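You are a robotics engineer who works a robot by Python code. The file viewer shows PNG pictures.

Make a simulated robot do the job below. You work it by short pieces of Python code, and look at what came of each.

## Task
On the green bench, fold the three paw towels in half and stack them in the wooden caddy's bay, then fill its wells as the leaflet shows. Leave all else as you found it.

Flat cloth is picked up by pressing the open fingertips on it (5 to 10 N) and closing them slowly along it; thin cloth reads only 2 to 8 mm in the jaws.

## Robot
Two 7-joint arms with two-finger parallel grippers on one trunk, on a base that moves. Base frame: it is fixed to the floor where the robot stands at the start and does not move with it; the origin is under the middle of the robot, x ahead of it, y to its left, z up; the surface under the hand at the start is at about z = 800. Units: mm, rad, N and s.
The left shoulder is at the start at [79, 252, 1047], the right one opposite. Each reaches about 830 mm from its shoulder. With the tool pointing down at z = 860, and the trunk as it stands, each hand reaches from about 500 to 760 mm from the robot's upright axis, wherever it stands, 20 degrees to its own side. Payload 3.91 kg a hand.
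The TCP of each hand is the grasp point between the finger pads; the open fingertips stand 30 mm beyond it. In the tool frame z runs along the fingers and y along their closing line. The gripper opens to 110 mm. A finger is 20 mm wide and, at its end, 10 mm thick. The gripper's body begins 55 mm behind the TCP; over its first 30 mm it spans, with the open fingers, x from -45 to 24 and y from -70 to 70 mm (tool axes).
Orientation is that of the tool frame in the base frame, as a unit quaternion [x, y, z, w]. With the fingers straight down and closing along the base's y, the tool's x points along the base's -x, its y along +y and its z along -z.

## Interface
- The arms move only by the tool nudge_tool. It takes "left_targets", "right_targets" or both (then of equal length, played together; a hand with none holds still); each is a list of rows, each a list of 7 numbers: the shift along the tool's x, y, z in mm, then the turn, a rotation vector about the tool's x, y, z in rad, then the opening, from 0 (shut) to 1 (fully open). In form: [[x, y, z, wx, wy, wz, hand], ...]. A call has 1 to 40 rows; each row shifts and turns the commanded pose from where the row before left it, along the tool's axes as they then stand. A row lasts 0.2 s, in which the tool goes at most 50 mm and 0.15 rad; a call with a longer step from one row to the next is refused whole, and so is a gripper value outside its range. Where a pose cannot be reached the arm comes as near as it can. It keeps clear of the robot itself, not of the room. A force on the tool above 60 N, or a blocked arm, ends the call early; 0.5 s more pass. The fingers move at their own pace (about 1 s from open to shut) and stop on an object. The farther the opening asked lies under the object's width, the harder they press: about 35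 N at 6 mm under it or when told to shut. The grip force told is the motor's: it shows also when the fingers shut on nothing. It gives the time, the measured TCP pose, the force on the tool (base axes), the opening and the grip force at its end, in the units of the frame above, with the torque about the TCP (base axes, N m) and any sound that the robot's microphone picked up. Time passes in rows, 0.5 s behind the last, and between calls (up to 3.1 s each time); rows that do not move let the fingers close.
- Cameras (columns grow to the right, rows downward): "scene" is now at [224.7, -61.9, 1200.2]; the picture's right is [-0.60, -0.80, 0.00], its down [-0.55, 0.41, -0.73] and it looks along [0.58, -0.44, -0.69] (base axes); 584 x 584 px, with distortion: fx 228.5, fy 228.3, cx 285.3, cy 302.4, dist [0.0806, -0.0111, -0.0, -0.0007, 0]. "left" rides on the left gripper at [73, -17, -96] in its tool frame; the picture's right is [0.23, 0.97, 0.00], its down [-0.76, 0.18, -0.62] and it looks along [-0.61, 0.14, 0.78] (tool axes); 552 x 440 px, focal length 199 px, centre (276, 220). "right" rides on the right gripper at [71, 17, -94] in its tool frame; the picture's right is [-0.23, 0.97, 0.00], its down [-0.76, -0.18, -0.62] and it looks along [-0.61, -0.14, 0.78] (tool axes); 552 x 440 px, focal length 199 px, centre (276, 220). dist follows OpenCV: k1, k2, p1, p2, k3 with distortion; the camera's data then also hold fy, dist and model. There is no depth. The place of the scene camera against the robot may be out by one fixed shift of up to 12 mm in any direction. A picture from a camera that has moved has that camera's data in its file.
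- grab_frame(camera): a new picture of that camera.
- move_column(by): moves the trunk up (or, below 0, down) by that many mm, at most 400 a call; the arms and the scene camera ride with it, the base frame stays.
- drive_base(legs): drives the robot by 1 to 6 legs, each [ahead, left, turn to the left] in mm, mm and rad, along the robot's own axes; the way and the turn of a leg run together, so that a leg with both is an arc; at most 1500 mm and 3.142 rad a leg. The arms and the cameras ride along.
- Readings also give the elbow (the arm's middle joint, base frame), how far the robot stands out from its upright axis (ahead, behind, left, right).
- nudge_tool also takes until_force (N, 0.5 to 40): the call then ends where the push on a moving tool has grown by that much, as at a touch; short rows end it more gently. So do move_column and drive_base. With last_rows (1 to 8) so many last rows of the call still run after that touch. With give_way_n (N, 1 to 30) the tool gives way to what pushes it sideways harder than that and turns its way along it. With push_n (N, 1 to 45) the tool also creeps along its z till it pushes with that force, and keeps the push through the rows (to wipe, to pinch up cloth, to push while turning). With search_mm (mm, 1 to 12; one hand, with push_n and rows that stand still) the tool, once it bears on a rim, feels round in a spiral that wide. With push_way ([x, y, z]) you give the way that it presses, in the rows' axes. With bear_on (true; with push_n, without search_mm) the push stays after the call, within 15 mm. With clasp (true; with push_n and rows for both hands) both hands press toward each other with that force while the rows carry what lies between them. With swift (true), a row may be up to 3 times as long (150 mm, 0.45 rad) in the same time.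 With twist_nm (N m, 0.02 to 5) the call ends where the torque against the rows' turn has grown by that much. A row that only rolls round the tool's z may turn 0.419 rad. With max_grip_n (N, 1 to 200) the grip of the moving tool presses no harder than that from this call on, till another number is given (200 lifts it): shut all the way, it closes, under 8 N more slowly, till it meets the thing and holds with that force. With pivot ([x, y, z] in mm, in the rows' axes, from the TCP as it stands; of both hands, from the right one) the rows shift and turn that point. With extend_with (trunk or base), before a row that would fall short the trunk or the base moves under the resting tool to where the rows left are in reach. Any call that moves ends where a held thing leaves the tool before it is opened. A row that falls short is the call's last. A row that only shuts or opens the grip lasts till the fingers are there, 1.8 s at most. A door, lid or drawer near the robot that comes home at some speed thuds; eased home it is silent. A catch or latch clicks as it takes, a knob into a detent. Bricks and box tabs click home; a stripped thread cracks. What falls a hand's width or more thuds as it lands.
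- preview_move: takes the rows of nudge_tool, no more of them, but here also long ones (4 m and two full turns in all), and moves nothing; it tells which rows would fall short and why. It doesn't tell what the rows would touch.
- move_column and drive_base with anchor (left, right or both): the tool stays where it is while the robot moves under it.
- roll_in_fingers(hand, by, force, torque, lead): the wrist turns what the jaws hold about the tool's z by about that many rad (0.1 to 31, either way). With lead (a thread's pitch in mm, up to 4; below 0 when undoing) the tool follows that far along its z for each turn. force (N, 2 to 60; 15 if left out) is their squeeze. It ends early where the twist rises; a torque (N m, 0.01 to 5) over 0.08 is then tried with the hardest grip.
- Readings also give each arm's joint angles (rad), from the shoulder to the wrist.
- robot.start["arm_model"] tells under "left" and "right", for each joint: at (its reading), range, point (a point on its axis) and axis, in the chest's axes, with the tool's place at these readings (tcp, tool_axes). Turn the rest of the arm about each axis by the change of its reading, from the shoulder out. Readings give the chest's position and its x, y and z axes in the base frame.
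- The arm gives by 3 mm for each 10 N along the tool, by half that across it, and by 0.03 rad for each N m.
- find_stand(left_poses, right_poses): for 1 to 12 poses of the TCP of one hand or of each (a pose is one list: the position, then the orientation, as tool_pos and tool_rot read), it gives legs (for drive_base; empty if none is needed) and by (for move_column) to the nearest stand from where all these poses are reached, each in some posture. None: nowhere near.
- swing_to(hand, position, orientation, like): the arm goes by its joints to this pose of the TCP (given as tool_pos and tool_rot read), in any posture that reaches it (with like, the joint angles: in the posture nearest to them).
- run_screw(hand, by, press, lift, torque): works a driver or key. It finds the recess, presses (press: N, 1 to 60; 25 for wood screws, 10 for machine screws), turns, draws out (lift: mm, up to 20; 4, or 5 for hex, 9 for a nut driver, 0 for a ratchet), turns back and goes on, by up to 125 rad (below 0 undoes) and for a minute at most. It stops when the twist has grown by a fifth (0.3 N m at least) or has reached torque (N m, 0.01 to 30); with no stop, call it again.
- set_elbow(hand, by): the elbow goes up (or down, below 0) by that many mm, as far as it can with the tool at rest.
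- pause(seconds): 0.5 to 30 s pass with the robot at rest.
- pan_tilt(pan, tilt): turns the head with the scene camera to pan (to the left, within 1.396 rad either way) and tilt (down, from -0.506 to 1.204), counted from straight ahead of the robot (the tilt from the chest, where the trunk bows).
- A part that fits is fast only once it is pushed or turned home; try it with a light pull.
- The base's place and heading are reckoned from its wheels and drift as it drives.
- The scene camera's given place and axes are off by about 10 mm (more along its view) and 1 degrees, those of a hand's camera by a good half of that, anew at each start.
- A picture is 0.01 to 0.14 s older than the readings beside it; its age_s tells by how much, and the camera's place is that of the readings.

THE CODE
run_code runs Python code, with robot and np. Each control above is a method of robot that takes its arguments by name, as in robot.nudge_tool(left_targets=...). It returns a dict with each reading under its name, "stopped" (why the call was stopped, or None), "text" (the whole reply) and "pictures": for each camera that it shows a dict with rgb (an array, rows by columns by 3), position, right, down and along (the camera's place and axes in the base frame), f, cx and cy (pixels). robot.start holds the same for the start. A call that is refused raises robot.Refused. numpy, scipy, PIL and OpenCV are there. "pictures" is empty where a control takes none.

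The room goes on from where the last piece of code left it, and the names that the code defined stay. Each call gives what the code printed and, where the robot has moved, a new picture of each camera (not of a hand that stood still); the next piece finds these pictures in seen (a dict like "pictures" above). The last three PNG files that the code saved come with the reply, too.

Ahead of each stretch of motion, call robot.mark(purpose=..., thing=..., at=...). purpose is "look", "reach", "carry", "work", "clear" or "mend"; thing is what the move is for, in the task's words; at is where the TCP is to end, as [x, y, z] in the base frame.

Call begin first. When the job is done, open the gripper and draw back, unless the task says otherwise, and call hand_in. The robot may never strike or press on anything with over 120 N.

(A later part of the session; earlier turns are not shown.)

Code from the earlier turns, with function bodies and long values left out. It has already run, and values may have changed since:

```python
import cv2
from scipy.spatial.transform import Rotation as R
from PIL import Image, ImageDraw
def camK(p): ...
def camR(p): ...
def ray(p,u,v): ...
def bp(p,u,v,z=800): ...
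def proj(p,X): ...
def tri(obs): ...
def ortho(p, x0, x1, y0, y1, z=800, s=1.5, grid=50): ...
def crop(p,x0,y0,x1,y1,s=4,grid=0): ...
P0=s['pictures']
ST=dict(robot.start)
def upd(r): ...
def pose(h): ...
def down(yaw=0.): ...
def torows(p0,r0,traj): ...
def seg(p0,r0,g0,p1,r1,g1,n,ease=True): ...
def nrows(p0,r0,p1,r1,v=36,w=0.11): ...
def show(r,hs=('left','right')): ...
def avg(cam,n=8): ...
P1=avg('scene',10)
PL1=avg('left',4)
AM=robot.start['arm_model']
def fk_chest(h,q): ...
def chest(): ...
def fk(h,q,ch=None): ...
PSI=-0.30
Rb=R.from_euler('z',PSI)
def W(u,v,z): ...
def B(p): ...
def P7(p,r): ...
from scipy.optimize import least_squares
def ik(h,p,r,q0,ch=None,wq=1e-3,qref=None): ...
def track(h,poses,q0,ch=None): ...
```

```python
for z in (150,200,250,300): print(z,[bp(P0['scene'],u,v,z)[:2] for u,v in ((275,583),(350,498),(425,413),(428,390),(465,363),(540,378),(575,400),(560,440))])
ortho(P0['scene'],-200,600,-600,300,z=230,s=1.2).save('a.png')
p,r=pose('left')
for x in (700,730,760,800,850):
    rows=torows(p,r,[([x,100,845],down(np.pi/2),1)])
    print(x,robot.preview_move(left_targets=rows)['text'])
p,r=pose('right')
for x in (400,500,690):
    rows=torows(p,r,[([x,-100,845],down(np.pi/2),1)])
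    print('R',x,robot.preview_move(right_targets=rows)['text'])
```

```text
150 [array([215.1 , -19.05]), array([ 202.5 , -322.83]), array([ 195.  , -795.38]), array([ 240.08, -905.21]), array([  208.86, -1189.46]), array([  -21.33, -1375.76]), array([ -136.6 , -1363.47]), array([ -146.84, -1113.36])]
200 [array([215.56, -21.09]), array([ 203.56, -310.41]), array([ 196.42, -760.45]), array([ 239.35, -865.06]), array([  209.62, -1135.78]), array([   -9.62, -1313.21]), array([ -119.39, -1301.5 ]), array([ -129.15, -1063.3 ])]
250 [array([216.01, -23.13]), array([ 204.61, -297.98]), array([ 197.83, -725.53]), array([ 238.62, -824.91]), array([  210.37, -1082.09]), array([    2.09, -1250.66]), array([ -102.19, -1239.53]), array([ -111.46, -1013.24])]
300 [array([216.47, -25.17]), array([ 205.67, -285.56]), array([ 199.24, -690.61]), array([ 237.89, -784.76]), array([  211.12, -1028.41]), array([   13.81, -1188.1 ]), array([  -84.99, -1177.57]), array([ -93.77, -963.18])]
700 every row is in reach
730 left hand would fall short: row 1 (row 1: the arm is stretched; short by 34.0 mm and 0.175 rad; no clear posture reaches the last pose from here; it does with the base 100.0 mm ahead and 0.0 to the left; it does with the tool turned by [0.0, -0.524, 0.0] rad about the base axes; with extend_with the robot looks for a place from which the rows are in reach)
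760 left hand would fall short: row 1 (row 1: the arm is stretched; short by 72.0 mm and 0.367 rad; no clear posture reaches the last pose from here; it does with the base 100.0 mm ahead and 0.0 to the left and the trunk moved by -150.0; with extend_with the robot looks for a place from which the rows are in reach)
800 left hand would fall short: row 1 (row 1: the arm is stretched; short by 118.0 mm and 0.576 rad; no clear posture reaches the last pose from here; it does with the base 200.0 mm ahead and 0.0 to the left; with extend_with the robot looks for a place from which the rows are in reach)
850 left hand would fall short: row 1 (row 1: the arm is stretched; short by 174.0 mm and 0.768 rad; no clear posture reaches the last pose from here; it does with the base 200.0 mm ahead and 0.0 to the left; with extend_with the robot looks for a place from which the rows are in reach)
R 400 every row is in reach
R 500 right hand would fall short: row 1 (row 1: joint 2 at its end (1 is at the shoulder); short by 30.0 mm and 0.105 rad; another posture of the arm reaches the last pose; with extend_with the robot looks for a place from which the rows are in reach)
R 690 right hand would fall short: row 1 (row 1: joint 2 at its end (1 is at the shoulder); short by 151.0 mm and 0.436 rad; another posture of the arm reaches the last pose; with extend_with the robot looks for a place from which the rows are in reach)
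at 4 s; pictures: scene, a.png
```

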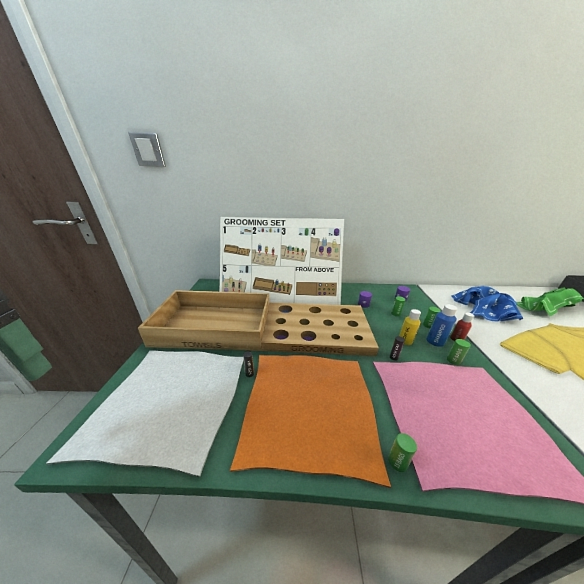

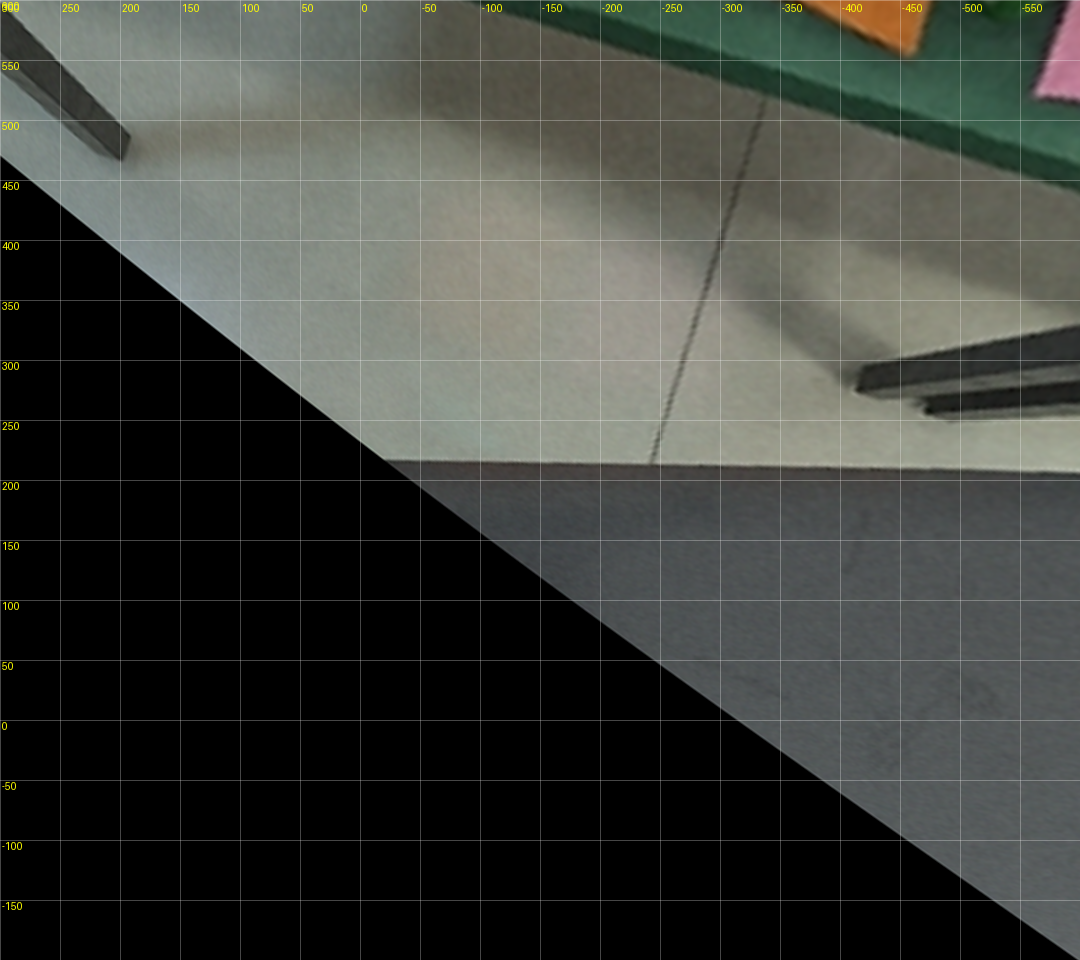

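```python
def base(): return np.array(ST['robot x, y, heading'],float)
def leg_to(x,y,th):
    b=base(); d=R.from_euler('z',-b[2]).apply([x-b[0],y-b[1],0])[:2]; t=th-b[2]
    if abs(t)>1e-4:
        M=np.array([[np.sin(t)/t,-(1-np.cos(t))/t],[(1-np.cos(t))/t,np.sin(t)/t]]); d=np.linalg.solve(M,d)
    return [float(d[0]),float(d[1]),float(t)]
SNAP=[]
def snap(cams=('scene','left','right'),n=4,tag=''):
    d={c:avg(c,n) for c in cams}; d['st']=dict(ST); d['tag']=tag; SNAP.append(d); return d
SNAP.append({**P0,'st':dict(robot.start),'tag':'start'}); SNAP.append({'scene':P1,'left':PL1,'st':dict(ST),'tag':'leaflet'})
t=W(100,40,0); lg=leg_to(t[0],t[1],PSI); print(lg)
robot.mark(purpose='reach',thing='orange paw towel',at=list(W(548,-75,830)))
r=upd(robot.drive_base(legs=[lg])); show(r); print(r['robot x, y, heading'],r['stands out'],r['chest position'],r['chest axes'])
S=snap(tag='drive1')
q,e,a=ik('right',W(548,-75,960),down(PSI+np.pi/2),np.array([2.3,0.55,-1.6,1.87,1.55,-1.45,-0.2]),wq=0.01); print(q,e,a,B(fk('right',q)[2][3]))
```

```text
[106.53802499712825, 26.971187468457714, -0.301]
t 5.6 stopped None
left [684.8, 109.9, 1039.5] [0.295, 0.956, 0.001, 0.001] F [0.1, -0.1, -0.2] w 110.0 g 0.1
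right [301.4, -550.7, 1086.0] [0.155, 0.988, 0.005, -0.002] F [0.3, -0.1, -0.2] w 110.0 g 0.0
[110.6, 11.8, -0.315] [570.0, 310.0, 550.0, 610.0] [167.4, -7.9, 1057.1] [[0.7965, -0.256, -0.5478], [0.306, 0.952, -0.0001], [0.5216, -0.1675, 0.8366]]
[ 2.4   0.58 -1.54  1.95  1.83 -1.65 -0.19] 0.0011113808094661932 5.717816317696334e-06 [ 460.78 -369.45 1119.32]
at 6 s; pictures: scene, right, left
```

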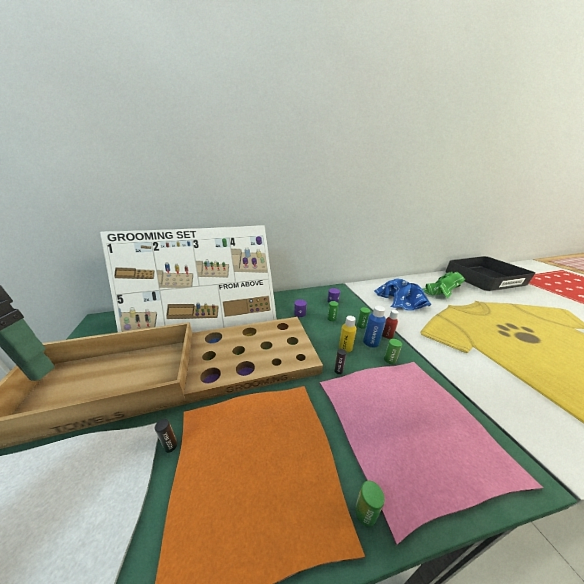

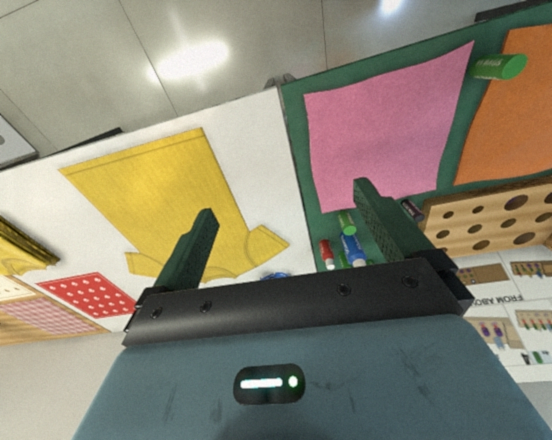

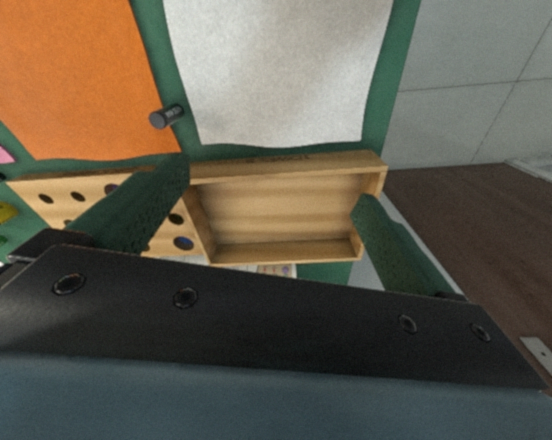

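```python
def projN(p,X):
    X=np.atleast_2d(X); c=(X-p['position'])@camR(p)
    n=c[:,:2]/np.maximum(c[:,2:3],1e-3); d=np.array(p.get('dist',np.zeros(5)),float)
    r2=(n**2).sum(1); k=1+d[0]*r2+d[1]*r2**2+d[4]*r2**3
    xd=n[:,0]*k+2*d[2]*n[:,0]*n[:,1]+d[3]*(r2+2*n[:,0]**2); yd=n[:,1]*k+d[2]*(r2+2*n[:,1]**2)+2*d[3]*n[:,0]*n[:,1]
    o=np.stack([xd*p['f']+p['cx'],yd*p.get('fy',p['f'])+p['cy']],1); o[(c[:,2]<1)|(r2>5)]=-50; return o
def orthoB(p,u0,u1,v0,v1,z,s=2):
    H=int((u1-u0)*s);Wd=int((v1-v0)*s)
    us=u1-(np.arange(H)+.5)/s; vs=v1-(np.arange(Wd)+.5)/s
    X=Rb.apply(np.stack([np.repeat(us,Wd),np.tile(vs,H),np.full(H*Wd,z)],1))
    o=projN(p,X).astype('f4')
    return cv2.remap(p['rgb'],o[:,0].reshape(H,Wd),o[:,1].reshape(H,Wd),cv2.INTER_CUBIC)
def orthoI(p,u0,u1,v0,v1,z,s=2,grid=50,pts=()):
    im=Image.fromarray(orthoB(p,u0,u1,v0,v1,z,s)); D=ImageDraw.Draw(im,'RGBA'); Wd,H=im.size
    if grid:
        for x in range(int(np.ceil(u0/grid)*grid),int(u1)+1,grid):
            D.line([(0,(u1-x)*s),(Wd,(u1-x)*s)],fill=(255,255,255,70)); D.text((2,(u1-x)*s),str(x),fill=(255,255,0,255))
        for y in range(int(np.ceil(v0/grid)*grid),int(v1)+1,grid):
            D.line([((v1-y)*s,0),((v1-y)*s,H)],fill=(255,255,255,70)); D.text(((v1-y)*s+2,2),str(y),fill=(255,255,0,255))
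    for a in pts:
        x,y=(v1-a[1])*s,(u1-a[0])*s; D.line([(x-5,y),(x+5,y)],fill=(0,255,255,255)); D.line([(x,y-5),(x,y+5)],fill=(0,255,255,255))
    return im
def sheet(ims,cols):
    w=max(i.size[0] for i in ims);h=max(i.size[1] for i in ims); rows_=(len(ims)+cols-1)//cols
    o=Image.new('RGB',(w*cols,h*rows_))
    for k,i in enumerate(ims): o.paste(i,((k%cols)*w,(k//cols)*h))
    return o
def find_corner(p,c,su,sv,z=801,h=45,s=2):
    # su,sv: direction (sign) in which the corner points
    im=orthoB(p,c[0]-h,c[0]+h,c[1]-h,c[1]+h,z,s)[...,0].astype('f4'); im=cv2.GaussianBlur(im,(0,0),1.2)
    seed=(int((h+sv*30)*s),int((h+su*30)*s)); fg=im[seed[1],seed[0]]; bg=np.percentile(im,25)
    if fg<110 or fg-bg<50: return None
    n,lab=cv2.connectedComponents((im>(fg+bg)/2).astype('u1')); m=(lab==lab[seed[1],seed[0]]).astype('u1')
    cs=max(cv2.findContours(m,cv2.RETR_EXTERNAL,cv2.CHAIN_APPROX_NONE)[0],key=len)[:,0].astype(float)
    uv=np.stack([c[0]+h-(cs[:,1]+.5)/s,c[1]+h-(cs[:,0]+.5)/s],1)
    k=uv[np.argmax(uv@[su,sv])]
    if np.max(np.abs(k-c[:2]))>h-8: return None
    d=(uv-k)*[-su,-sv]; a=uv[(d[:,0]>5)&(d[:,0]<20)&(d[:,1]<d[:,0]*.7)]; b=uv[(d[:,1]>5)&(d[:,1]<20)&(d[:,0]<d[:,1]*.7)]
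    if len(a)<10 or len(b)<10: return None
    la=np.polyfit(a[:,0],a[:,1],1); lb=np.polyfit(b[:,1],b[:,0],1)
    u=(lb[0]*la[1]+lb[1])/(1-la[0]*lb[0]); return np.array([u,la[0]*u+la[1]])
def find_well(p,c,rad,z=828,h=40,s=3):
    im=orthoB(p,c[0]-h,c[0]+h,c[1]-h,c[1]+h,z,s)[...,0].astype('f4'); im=cv2.GaussianBlur(im,(0,0),1.5)
    hi=np.percentile(im,65); lo=np.percentile(im,3)
    if hi<110 or hi-lo<45: return None
    n,lab,st,ce=cv2.connectedComponentsWithStats((im<(hi*.5+lo*.5)).astype('u1')); best=None
    for i in range(1,n):
        x,y,w_,h_,A=st[i]
        if x==0 or y==0 or x+w_>=im.shape[1] or y+h_>=im.shape[0]: continue
        rr=np.sqrt(A/np.pi)/s
        if abs(rr-rad)>4 or A/(w_*h_)<.7: continue
        best=np.array([c[0]+h-(ce[i][1]+.5)/s,c[1]+h-(ce[i][0]+.5)/s,rr])
    return best
TC={'Wnl':(425,437,-1,1),'Wnr':(412,190,-1,-1),'Wfl':(675,421,1,1),'Wfr':(662,180,1,-1),'Onl':(420,147,-1,1),'Onr':(413,-97,-1,-1),'Ofl':(670,141,1,1),'Ofr':(663,-104,1,-1),'Pnl':(415,-141,-1,1),'Pnr':(412,-388,-1,-1),'Pfl':(663,-141,1,1),'Pfr':(665,-386,1,-1)}
WP={'b':((286,308.5),21),'y':((314.5,309.5),19),'r':((345,310.5),16),'g1':((280.3,320.5),15),'g2':((304,321.3),15),'g3':((328,322.3),15),'g4':((352.3,323.3),15),'p1':((280.5,334),21),'p2':((308,335.3),21),'k1':((335,336),11),'k2':((358,337.3),11)}
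WC={k:(B(bp(P1,*v[0],828))-[6,0,0],v[1]) for k,v in WP.items()}
OBS=[];ims=[]
for i,S in enumerate(SNAP):
    for c in('scene','left','right'):
        if c not in S: continue
        pts=[]
        for k,(u,v,su,sv) in TC.items():
            q=find_corner(S[c],np.array([u,v]),su,sv)
            if q is not None: OBS.append((i,c,k,projN(S[c],W(*q,801))[0])); pts.append(q)
        for k,(cc,rad) in WC.items():
            q=find_well(S[c],cc,rad)
            if q is not None:
                OBS.append((i,c,k,projN(S[c],W(q[0],q[1],828))[0])); pts.append(B(bp(S[c],*OBS[-1][3],801)))
        ims.append(orthoI(S[c],380,960,-430,470,801,.8,0,pts))
sheet(ims,2).save('a.png'); print(len(OBS))
```

```text
107
at 6 s; pictures: a.png
```

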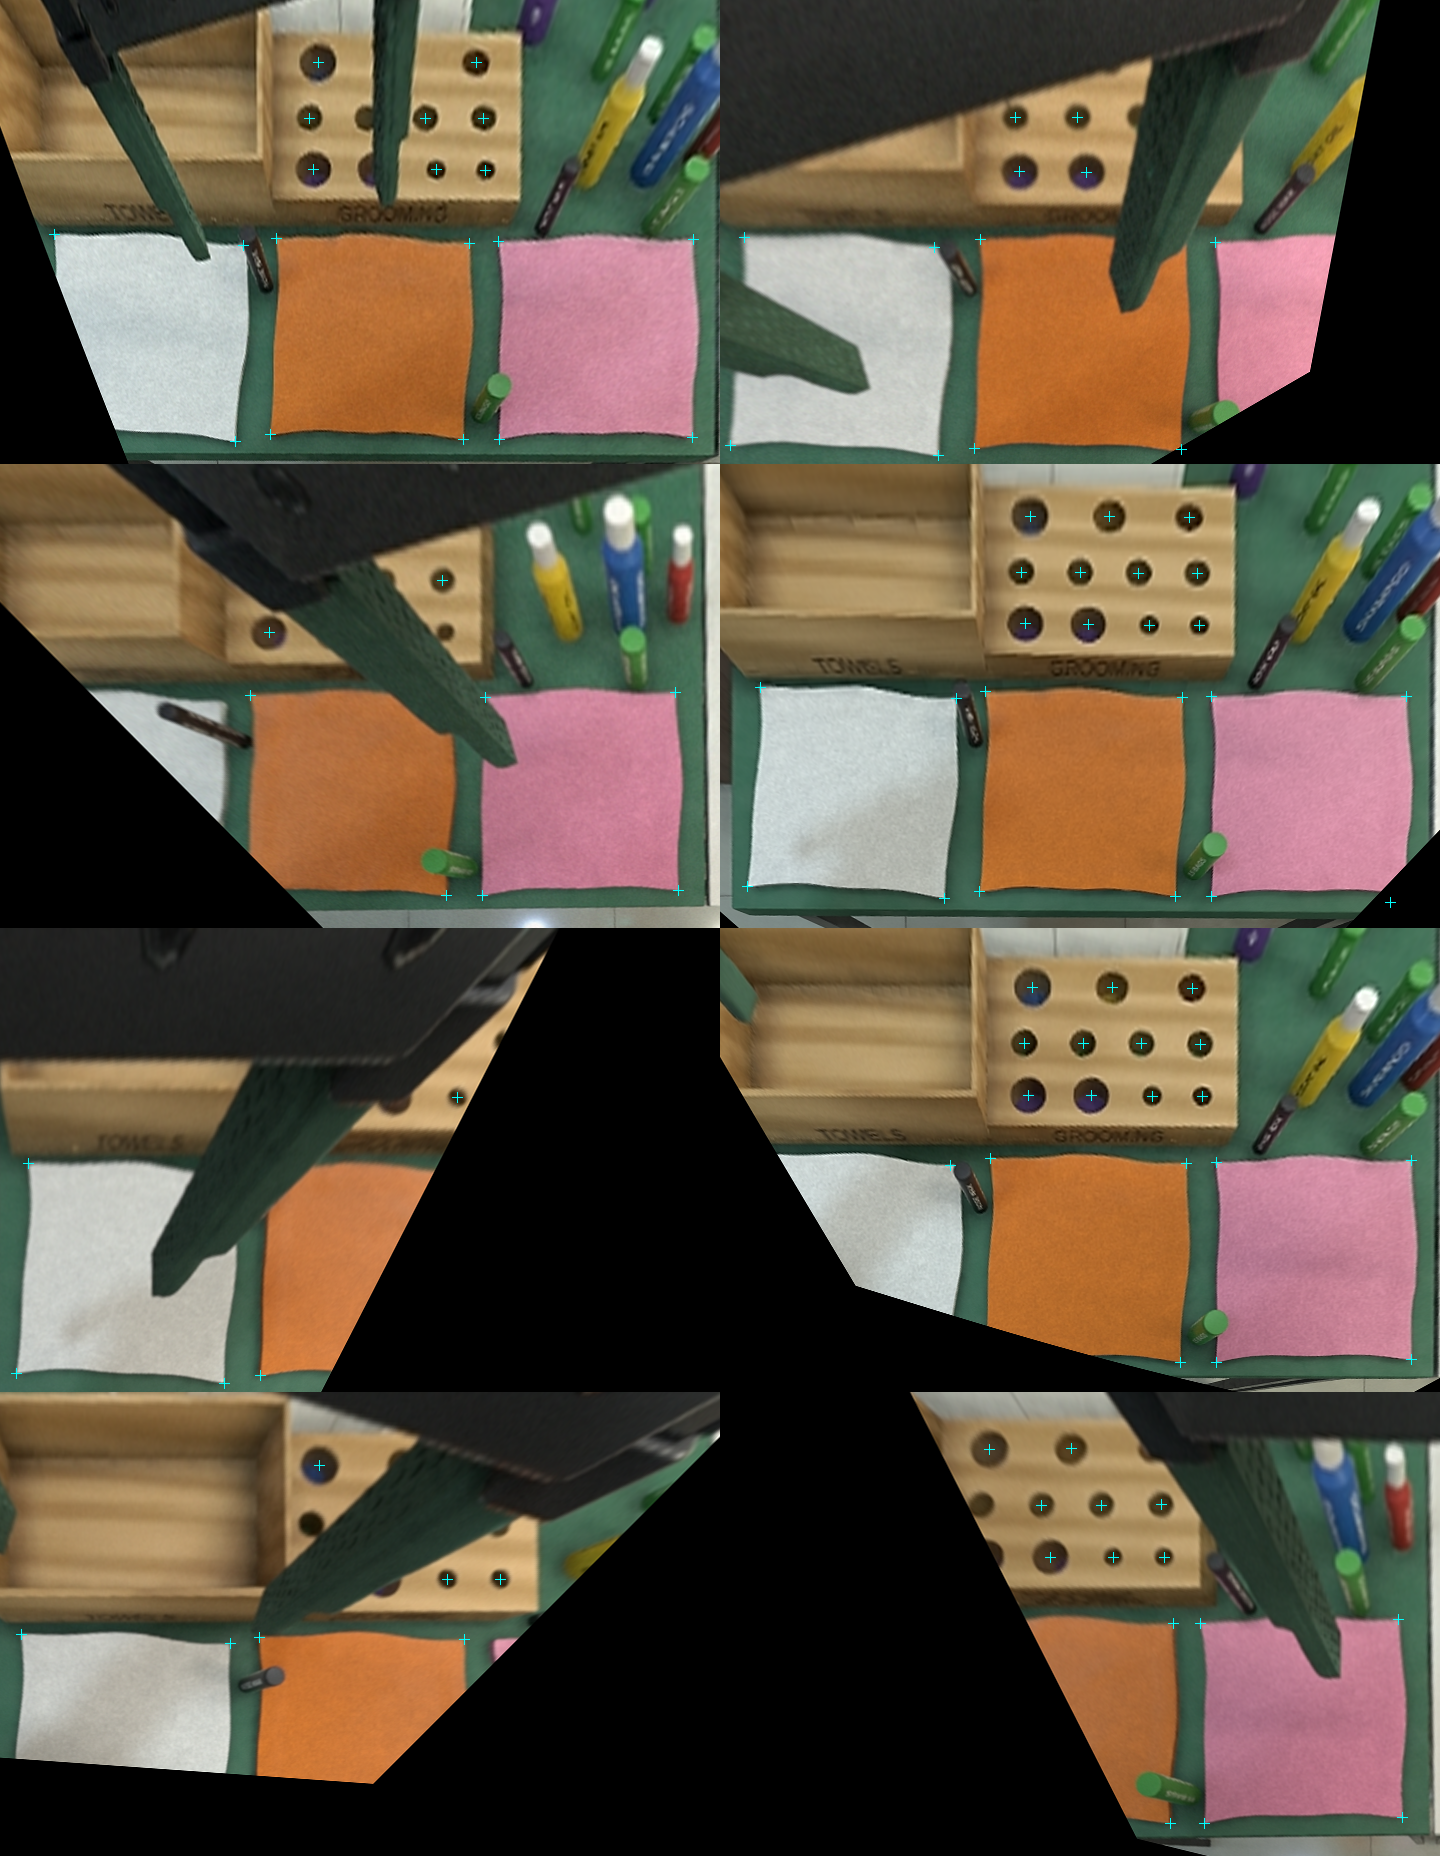

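```python
def tool_of(S,h): return np.array(S['st'][h+'_tool_pos'],float),R.from_quat(S['st'][h+'_tool_rot'])
def tipmodel(w): 
    return {(sy,sx,o):np.array([sx*10,sy*(w/2+o*10),30.]) for sy in(-1,1) for sx in(-1,1) for o in(0,1)}
def drawpts(p,X,box,s=8,lab=None):
    im=crop(p,*box,s,10); D=ImageDraw.Draw(im)
    for k,a in enumerate(projN(p,np.array(X))):
        x,y=(a[0]-box[0]+.5)*s,(a[1]-box[1]+.5)*s; D.ellipse([x-3,y-3,x+3,y+3],outline=(0,255,255))
        if lab: D.text((x+4,y),str(lab[k]),fill=(0,255,255))
    return im
ims=[]
for S,h,boxes in((SNAP[1],'left',[(145,135,215,205),(330,180,400,250)]),(SNAP[2],'right',[(170,195,240,265),(335,165,405,235)])):
    p,r=tool_of(S,h); T=tipmodel(110); X=[p+r.apply(v) for v in T.values()]
    for b in boxes: ims.append(drawpts(S[h],X,b,9,list(T.keys())))
    print(h,r.inv().apply(S[h]['position']-p),r.inv().apply(camR(S[h]).T))
sheet(ims,2).save('a.png')
ims=[]
for S,h,boxes in((SNAP[0],'left',[(90,290,160,360),(195,245,265,315)]),(SNAP[0],'right',[(410,170,480,240),(450,155,520,225)])):
    p,r=tool_of(S,h); T=tipmodel(110); X=[p+r.apply(v) for v in T.values()]
    for b in boxes: ims.append(drawpts(S['scene'],X,b,9,list(T.keys())))
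sheet(ims,2).save('b.png')
```

```text
left [ 73.48 -16.3  -95.26] [[ 0.23  0.97  0.  ]
 [-0.76  0.18 -0.62]
 [-0.61  0.14  0.78]]
right [ 71.72  17.79 -94.65] [[-0.23  0.97  0.  ]
 [-0.76 -0.18 -0.62]
 [-0.61 -0.14  0.78]]
at 6 s; pictures: a.png, b.png
```

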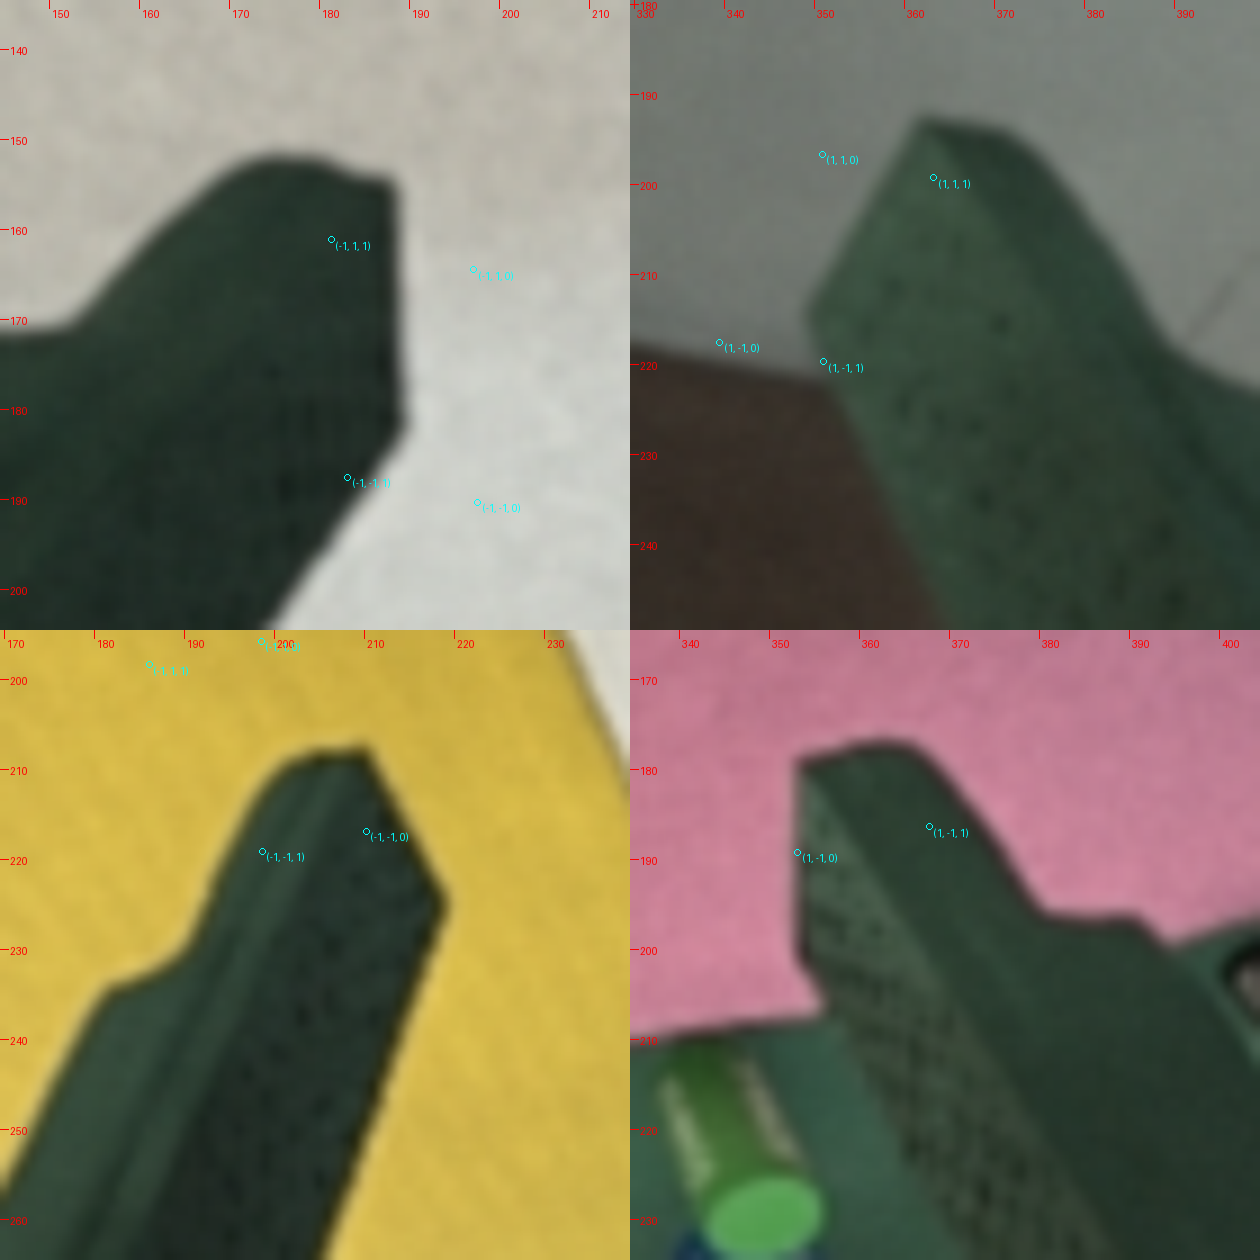

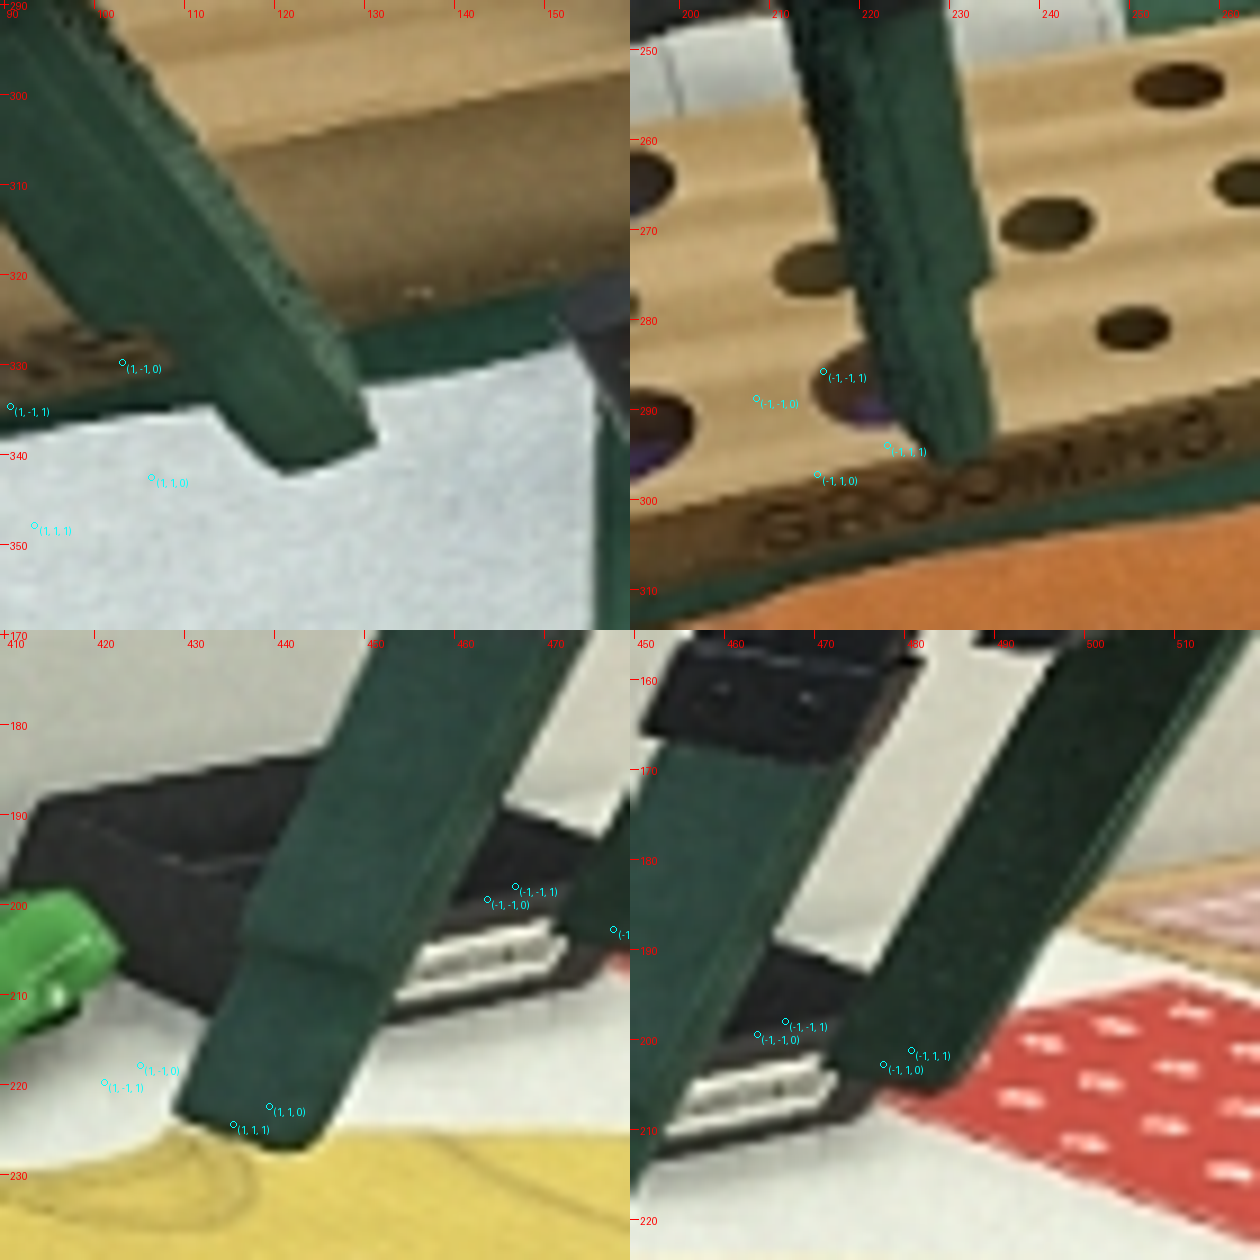

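```python
TIPOBS=[(1,'left','left',(10,-55,30),(188.3,154.5)),(1,'left','left',(-10,-55,30),(189.7,182.3)),(1,'left','left',(10,55,30),(361.8,192.3)),(1,'left','left',(-10,55,30),(349,214.8)),
(2,'right','right',(10,-55,30),(210.2,207.3)),(2,'right','right',(-10,-55,30),(219.4,225)),(2,'right','right',(10,55,30),(353,178.7)),(2,'right','right',(-10,55,30),(353,201)),
(0,'scene','left',(10,55,30),(131.5,338.5)),(0,'scene','left',(10,-55,30),(228,296.3)),(0,'scene','right',(-10,65,30),(428.3,223)),(0,'scene','right',(10,65,30),(443,227.6)),(0,'scene','right',(-10,-55,30),(470.5,202)),(0,'scene','right',(10,-55,30),(483.5,206.5))]
OBS=[o for o in OBS if not((o[0],o[1],o[2]) in((1,'scene','Pnr'),(0,'right','Pfl'),(0,'left','Onr'),(0,'scene','Wfr'),(0,'scene','Wfl')))]
STAND={0:0,1:0,2:1}   # snapshot -> stand index
def corr(p,c,par,st,hand=None,drift=None):
    q=dict(p); Rc=camR(p); pos=np.array(p['position'],float)+Rc@par[c][:3]; Rc=Rc@R.from_rotvec(par[c][3:6]).as_matrix()
    b=st['robot x, y, heading']
    if c=='scene': pos=pos+R.from_euler('z',b[2]).apply(par['shift'])
    q['f']=p['f']*(1+par[c][6]); q['fy']=p.get('fy',p['f'])*(1+par[c][6])
    if hand is not None:
        t=np.array(st[c+'_tool_pos']); Rh=R.from_rotvec(hand[3:]).as_matrix(); pos=t+hand[:3]+Rh@(pos-t); Rc=Rh@Rc
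    if drift is not None:
        o=np.array([b[0],b[1],0]); Rd=R.from_euler('z',drift[2]).as_matrix(); pos=o+Rd@(pos-o)+[drift[0],drift[1],0]; Rc=Rd@Rc
    q['position']=pos; q['right'],q['down'],q['along']=Rc.T; return q
LM0={k:np.array([v[0],v[1],801.]) for k,v in TC.items()}; LM0.update({k:np.array(v[0]) for k,v in WC.items()})
ZG={**{k:'table' for k in TC},**{k:'block' for k in WC}}; Z0={'table':(801,8),'block':(828,20),'rim':(865,20)}
def BA(ref,fsig=1e-4,verbose=True):
    idx={};x0=[];sig=[]
    def add(n,v,s_): idx[n]=slice(len(x0),len(x0)+len(v)); x0.extend(v); sig.extend(s_)
    add('scene',[0]*7,[6,6,14,.015,.015,.015,fsig]); add('shift',[0]*3,[7]*3)
    for h in('left','right'): add(h,[0]*7,[4,4,10,.01,.01,.01,fsig])
    used=sorted({(o[0],o[1]) for o in OBS if o[1]!='scene'}|{(t[0],t[2]) for t in TIPOBS})
    for k in used: add(k,[0]*6,[2,2,2,.004,.004,.004])
    for s_ in set(STAND.values()): add(('d',s_),[0]*3,[1e-3,1e-3,1e-6] if s_==ref else [10,10,.02])
    for g,(z,sz) in Z0.items(): add(g,[z],[sz])
    names=sorted({o[2] for o in OBS})
    for k in names: add(k,list(LM0[k][:2]) if k in ZG else list(LM0[k]),[200]*(2 if k in ZG else 3))
    x0=np.array(x0,float);sig=np.array(sig,float)
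    groups={}
    for o in OBS: groups.setdefault((o[0],o[1]),[]).append(o)
    def unpack(y):
        x=x0+y*sig; par={k:x[v] for k,v in idx.items()}
        L={k:(np.r_[par[k],par[ZG[k]]] if k in ZG else par[k]) for k in names}; return par,L
    def f(y,det=False):
        par,L=unpack(y); res=[];lab=[]
        for (i,c),os_ in groups.items():
            q=corr(SNAP[i][c],c,par,SNAP[i]['st'],par.get((i,c)),par[('d',STAND[i])])
            res.append(((projN(q,Rb.apply([L[o[2]] for o in os_]))-[o[3] for o in os_])/.5).ravel()); lab+=[o[:3] for o in os_]
        for i,c,h,pt,px in TIPOBS:
            q=corr(SNAP[i][c],c,par,SNAP[i]['st']); t,rr=tool_of(SNAP[i],h); X=t+rr.apply(pt)
            if c=='scene': X=X+par[(i,h)][:3]
            res.append((projN(q,X)[0]-px)/(1.5 if c=='scene' else .8)); lab.append((i,c,h,pt))
        res=np.concatenate(res)
        if det: return res.reshape(-1,2),lab
        res=np.sign(res)*np.sqrt(2*(np.sqrt(1+res**2)-1)+1e-12)
        return np.r_[res,y]
    s_=least_squares(f,np.zeros(len(x0)),max_nfev=40)
    par,L=unpack(s_.x); res,lab=f(s_.x,True)
    if verbose:
        print('cost',s_.cost,'rms',np.sqrt((res**2).mean()))
        for a,l in zip(res,lab):
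            if np.abs(a).max()>2.5: print('  out',l,a)
        for k in('scene','left','right'): print(k,par[k][:3],par[k][3:]*1000)
        print('shift',par['shift'],[(g,par[g]) for g in Z0])
        for k in used: print(k,par[k][:3],par[k][3:]*1000)
        for k in par:
            if k[0]=='d' and isinstance(k,tuple): print(k,par[k][:2],par[k][2]*1000)
    return par,L
PAR,LM=BA(1)
for k,v in LM.items(): print(k,v)
p2,l2=BA(1,0.02)
```

```text
cost 58.1900446852251 rms 1.3696783167806297
  out (0, 'left', 'Wfr') [-3.93 -1.41]
  out (1, 'scene', 'Wfr') [-10.07  -0.43]
  out (2, 'left', 'Wfr') [16.68 -1.6 ]
scene [ -6.49   4.66 -27.17] [ -3.94 -10.79  -8.45  -0.  ]
left [-0.85  0.96 16.14] [-4.18 -2.28 -6.25  0.  ]
right [ -3.    -7.91 -12.18] [-3.56 -8.02 -1.57  0.  ]
shift [12.82 -2.65 -3.76] [('table', array([802.88])), ('block', array([826.83])), ('rim', array([865.]))]
(0, 'left') [ 1.65  2.8  -0.31] [ 2.31 -0.95  1.27]
(0, 'right') [-0.63  0.18  1.25] [-0.56 -0.6  -0.75]
(1, 'left') [-0.09 -0.09 -0.67] [-0.39  1.04  0.77]
(2, 'left') [-1.4  -0.3  -0.89] [-2.04  1.06 -0.98]
(2, 'right') [-1.35 -1.61  0.83] [-0.66 -0.54 -0.4 ]
('d', 0) [-2.33 -3.  ] 1.9006442655648756
('d', 1) [0. 0.] 8.306414382979673e-09
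Ofl [660.47 147.4  802.88]
Ofr [ 658.45 -100.39  802.88]
Onl [409.71 151.3  802.88]
Onr [407.72 -96.55 802.88]
Pfl [ 659.47 -136.47  802.88]
Pfr [ 665.17 -383.91  802.88]
Pnl [ 407.97 -141.12  802.88]
Pnr [ 414.43 -387.83  802.88]
Wfl [662.37 431.84 802.88]
Wfr [651.87 196.65 802.88]
Wnl [410.79 443.76 802.88]
Wnr [400.38 195.57 802.88]
b [844.77  92.28 826.83]
g1 [779.01 101.42 826.83]
g2 [779.41  31.71 826.83]
g3 [780.42 -37.56 826.83]
g4 [ 781.06 -107.24  826.83]
k1 [718.79 -51.03 826.83]
k2 [ 719.03 -110.52  826.83]
p1 [717.66  95.69 826.83]
p2 [718.16  21.25 826.83]
r [847.19 -96.54 826.83]
y [846.36  -2.12 826.83]
cost 56.943487984653814 rms 1.3578500784503547
  out (0, 'left', 'Wfr') [-3.82 -1.49]
  out (1, 'scene', 'Wfr') [-9.92 -0.54]
  out (2, 'left', 'Wfr') [16.57 -1.63]
scene [ -6.63   4.49 -25.08] [-4.49 -9.92 -8.18 -4.41]
left [-0.7   0.9  15.22] [-4.8  -3.07 -5.8   6.09]
right [ -3.02  -7.84 -12.2 ] [-3.05 -7.97 -1.02  0.58]
shift [13.03 -2.32 -3.8 ] [('table', array([802.63])), ('block', array([826.36])), ('rim', array([865.]))]
(0, 'left') [1.19 2.48 0.11] [ 2.95 -0.93  1.4 ]
(0, 'right') [-0.47  0.19  0.93] [-0.41 -0.46 -1.02]
(1, 'left') [ 0.01 -0.1  -0.62] [-0.72  0.94  0.29]
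(2, 'left') [-1.48 -0.08 -0.62] [-2.17  1.31 -0.93]
(2, 'right') [-1.   -1.62  0.42] [-0.67 -0.61 -0.35]
('d', 0) [-2.12 -3.16] 2.147724952114049
('d', 1) [0. 0.] 2.5642794049990875e-09
at 6 s; pictures: none, as the robot has not moved
```

```python
OBS=[o for o in OBS if not(o[2]=='Wfr' and o[1]=='scene')]
PAR,LM=BA(1,verbose=False)
def CC(i,c):
    S=SNAP[i]; i=i%len(SNAP); return corr(S[c],c,PAR,S['st'],PAR.get((i,c)),PAR.get(('d',STAND.get(i,-1))))
sheet([orthoI(CC(i,c),650,920,100,480,864,1.8) for i,c in((1,'scene'),(2,'scene'),(2,'left'),(0,'scene'))],2).save('a.png')
sheet([crop(SNAP[2]['scene'],90,215,290,345,4,10),crop(SNAP[1]['scene'],200,205,360,315,4,10),crop(SNAP[0]['scene'],160,140,280,260,4,10),crop(SNAP[2]['right'],440,230,552,390,3.2,10)],2).save('b.png')
crop(SNAP[2]['scene'],90,215,290,345,7).save('c.png')
```

```text
at 6 s; pictures: a.png, b.png, c.png
```

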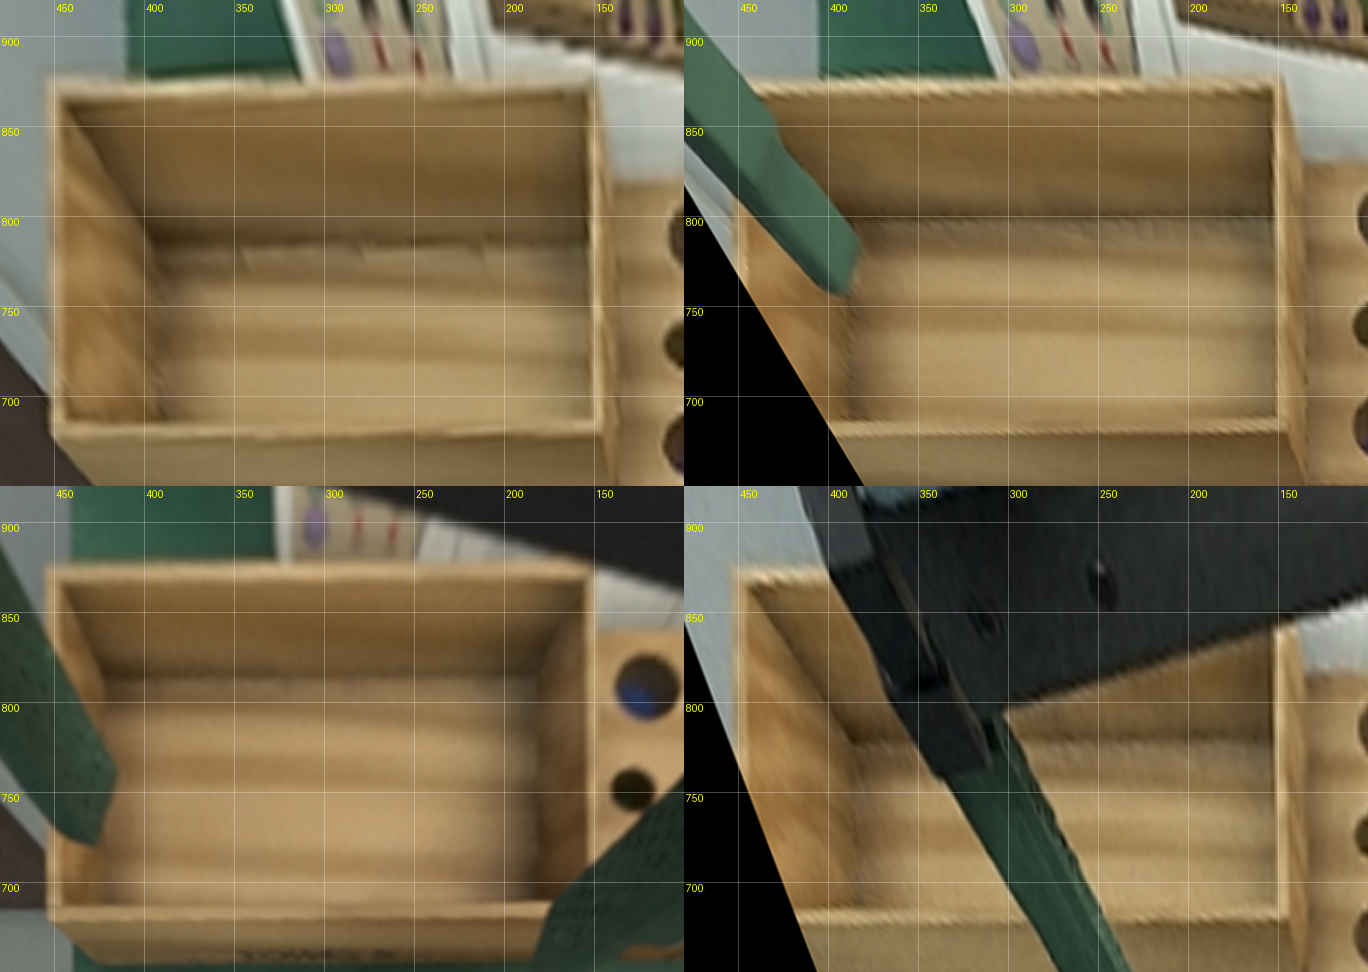

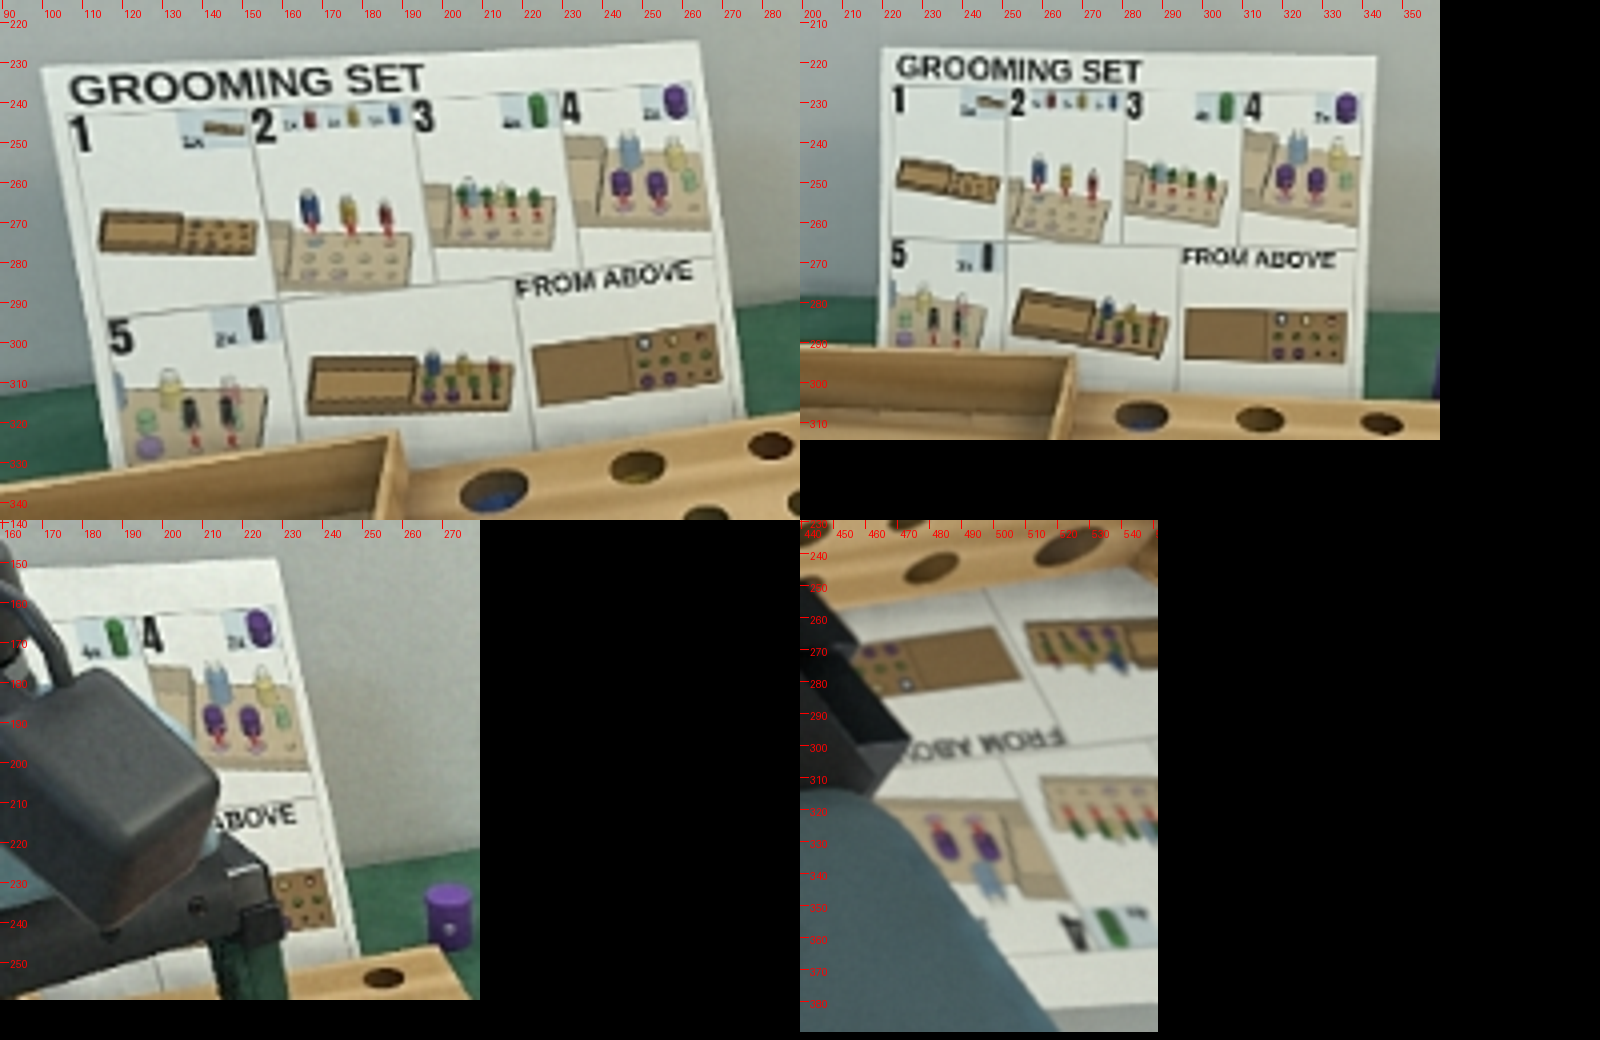

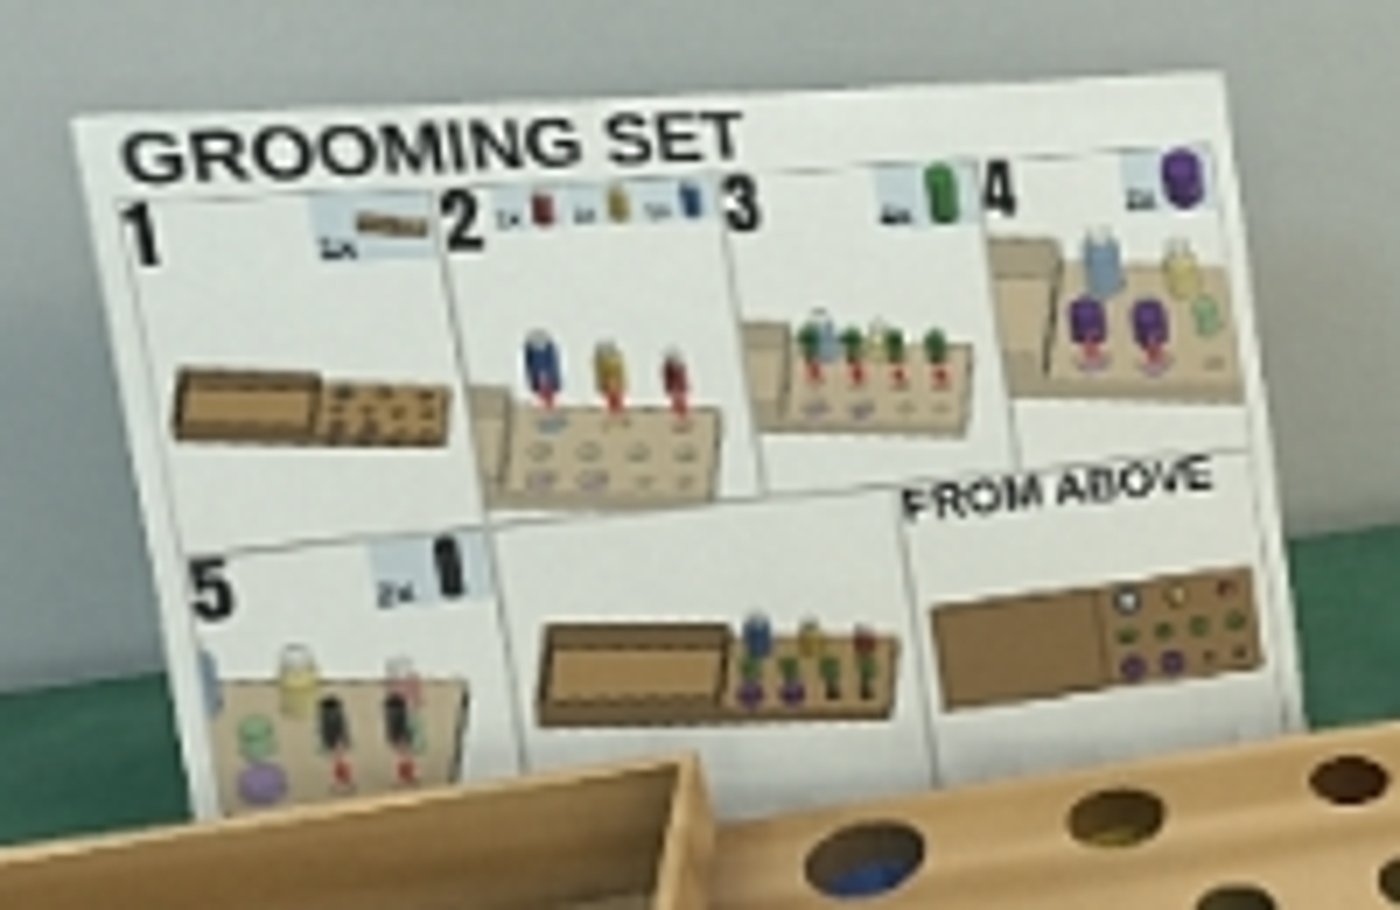

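```python
def T(*obs):
    X,e=tri([(CC(i,c),u,v) for i,c,u,v in obs]); return B(X),np.array(e)
print('top right',T((2,'scene',264.3,224.6),(1,'scene',343.8,218.3),(0,'scene',228.5,149)))
print('top left',T((2,'scene',99.5,231.2),(1,'scene',219.5,216.2)))
print('purple pic',T((2,'scene',253.8,260.5),(1,'scene',328.8,249.3),(0,'scene',222,189),(2,'right',485,329)))
print('above pic bl',T((2,'scene',224.5,316),(1,'scene',295.8,294.5),(2,'right',509,279)))
# floor of the bay: back floor edge seen at u=800 (scene 2), 813 (left 2) on the rim plane
for i,c,u in((2,'scene',800),(2,'left',814),(1,'scene',785)):
    o=B(CC(i,c)['position']); print(o, o[2]+(864-o[2])*(869-o[0])/(u-o[0]))
sheet([orthoI(CC(i,c),380,700,-150,200,803,2,25) for i,c in((1,'scene'),(2,'scene'),(0,'left'),(0,'right'))],2).save('a.png')
```

```text
top right (array([1060.68,  -91.32, 1058.05]), array([0.76, 0.41, 0.44]))
top left (array([1068.84,  337.98, 1055.57]), array([0.18, 0.18]))
purple pic (array([992.94, -44.45, 972.05]), array([1.07, 1.33, 2.46, 4.84]))
above pic bl (array([921.01,  59.11, 853.44]), array([13.03, 15.35, 28.36]))
[ 341.48   21.99 1228.21] 809.1927474211368
[ 556.54  310.81 1121.99] 808.8847644329846
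[ 235.3    51.26 1228.3 ] 808.3315351451192
at 6 s; pictures: a.png
```

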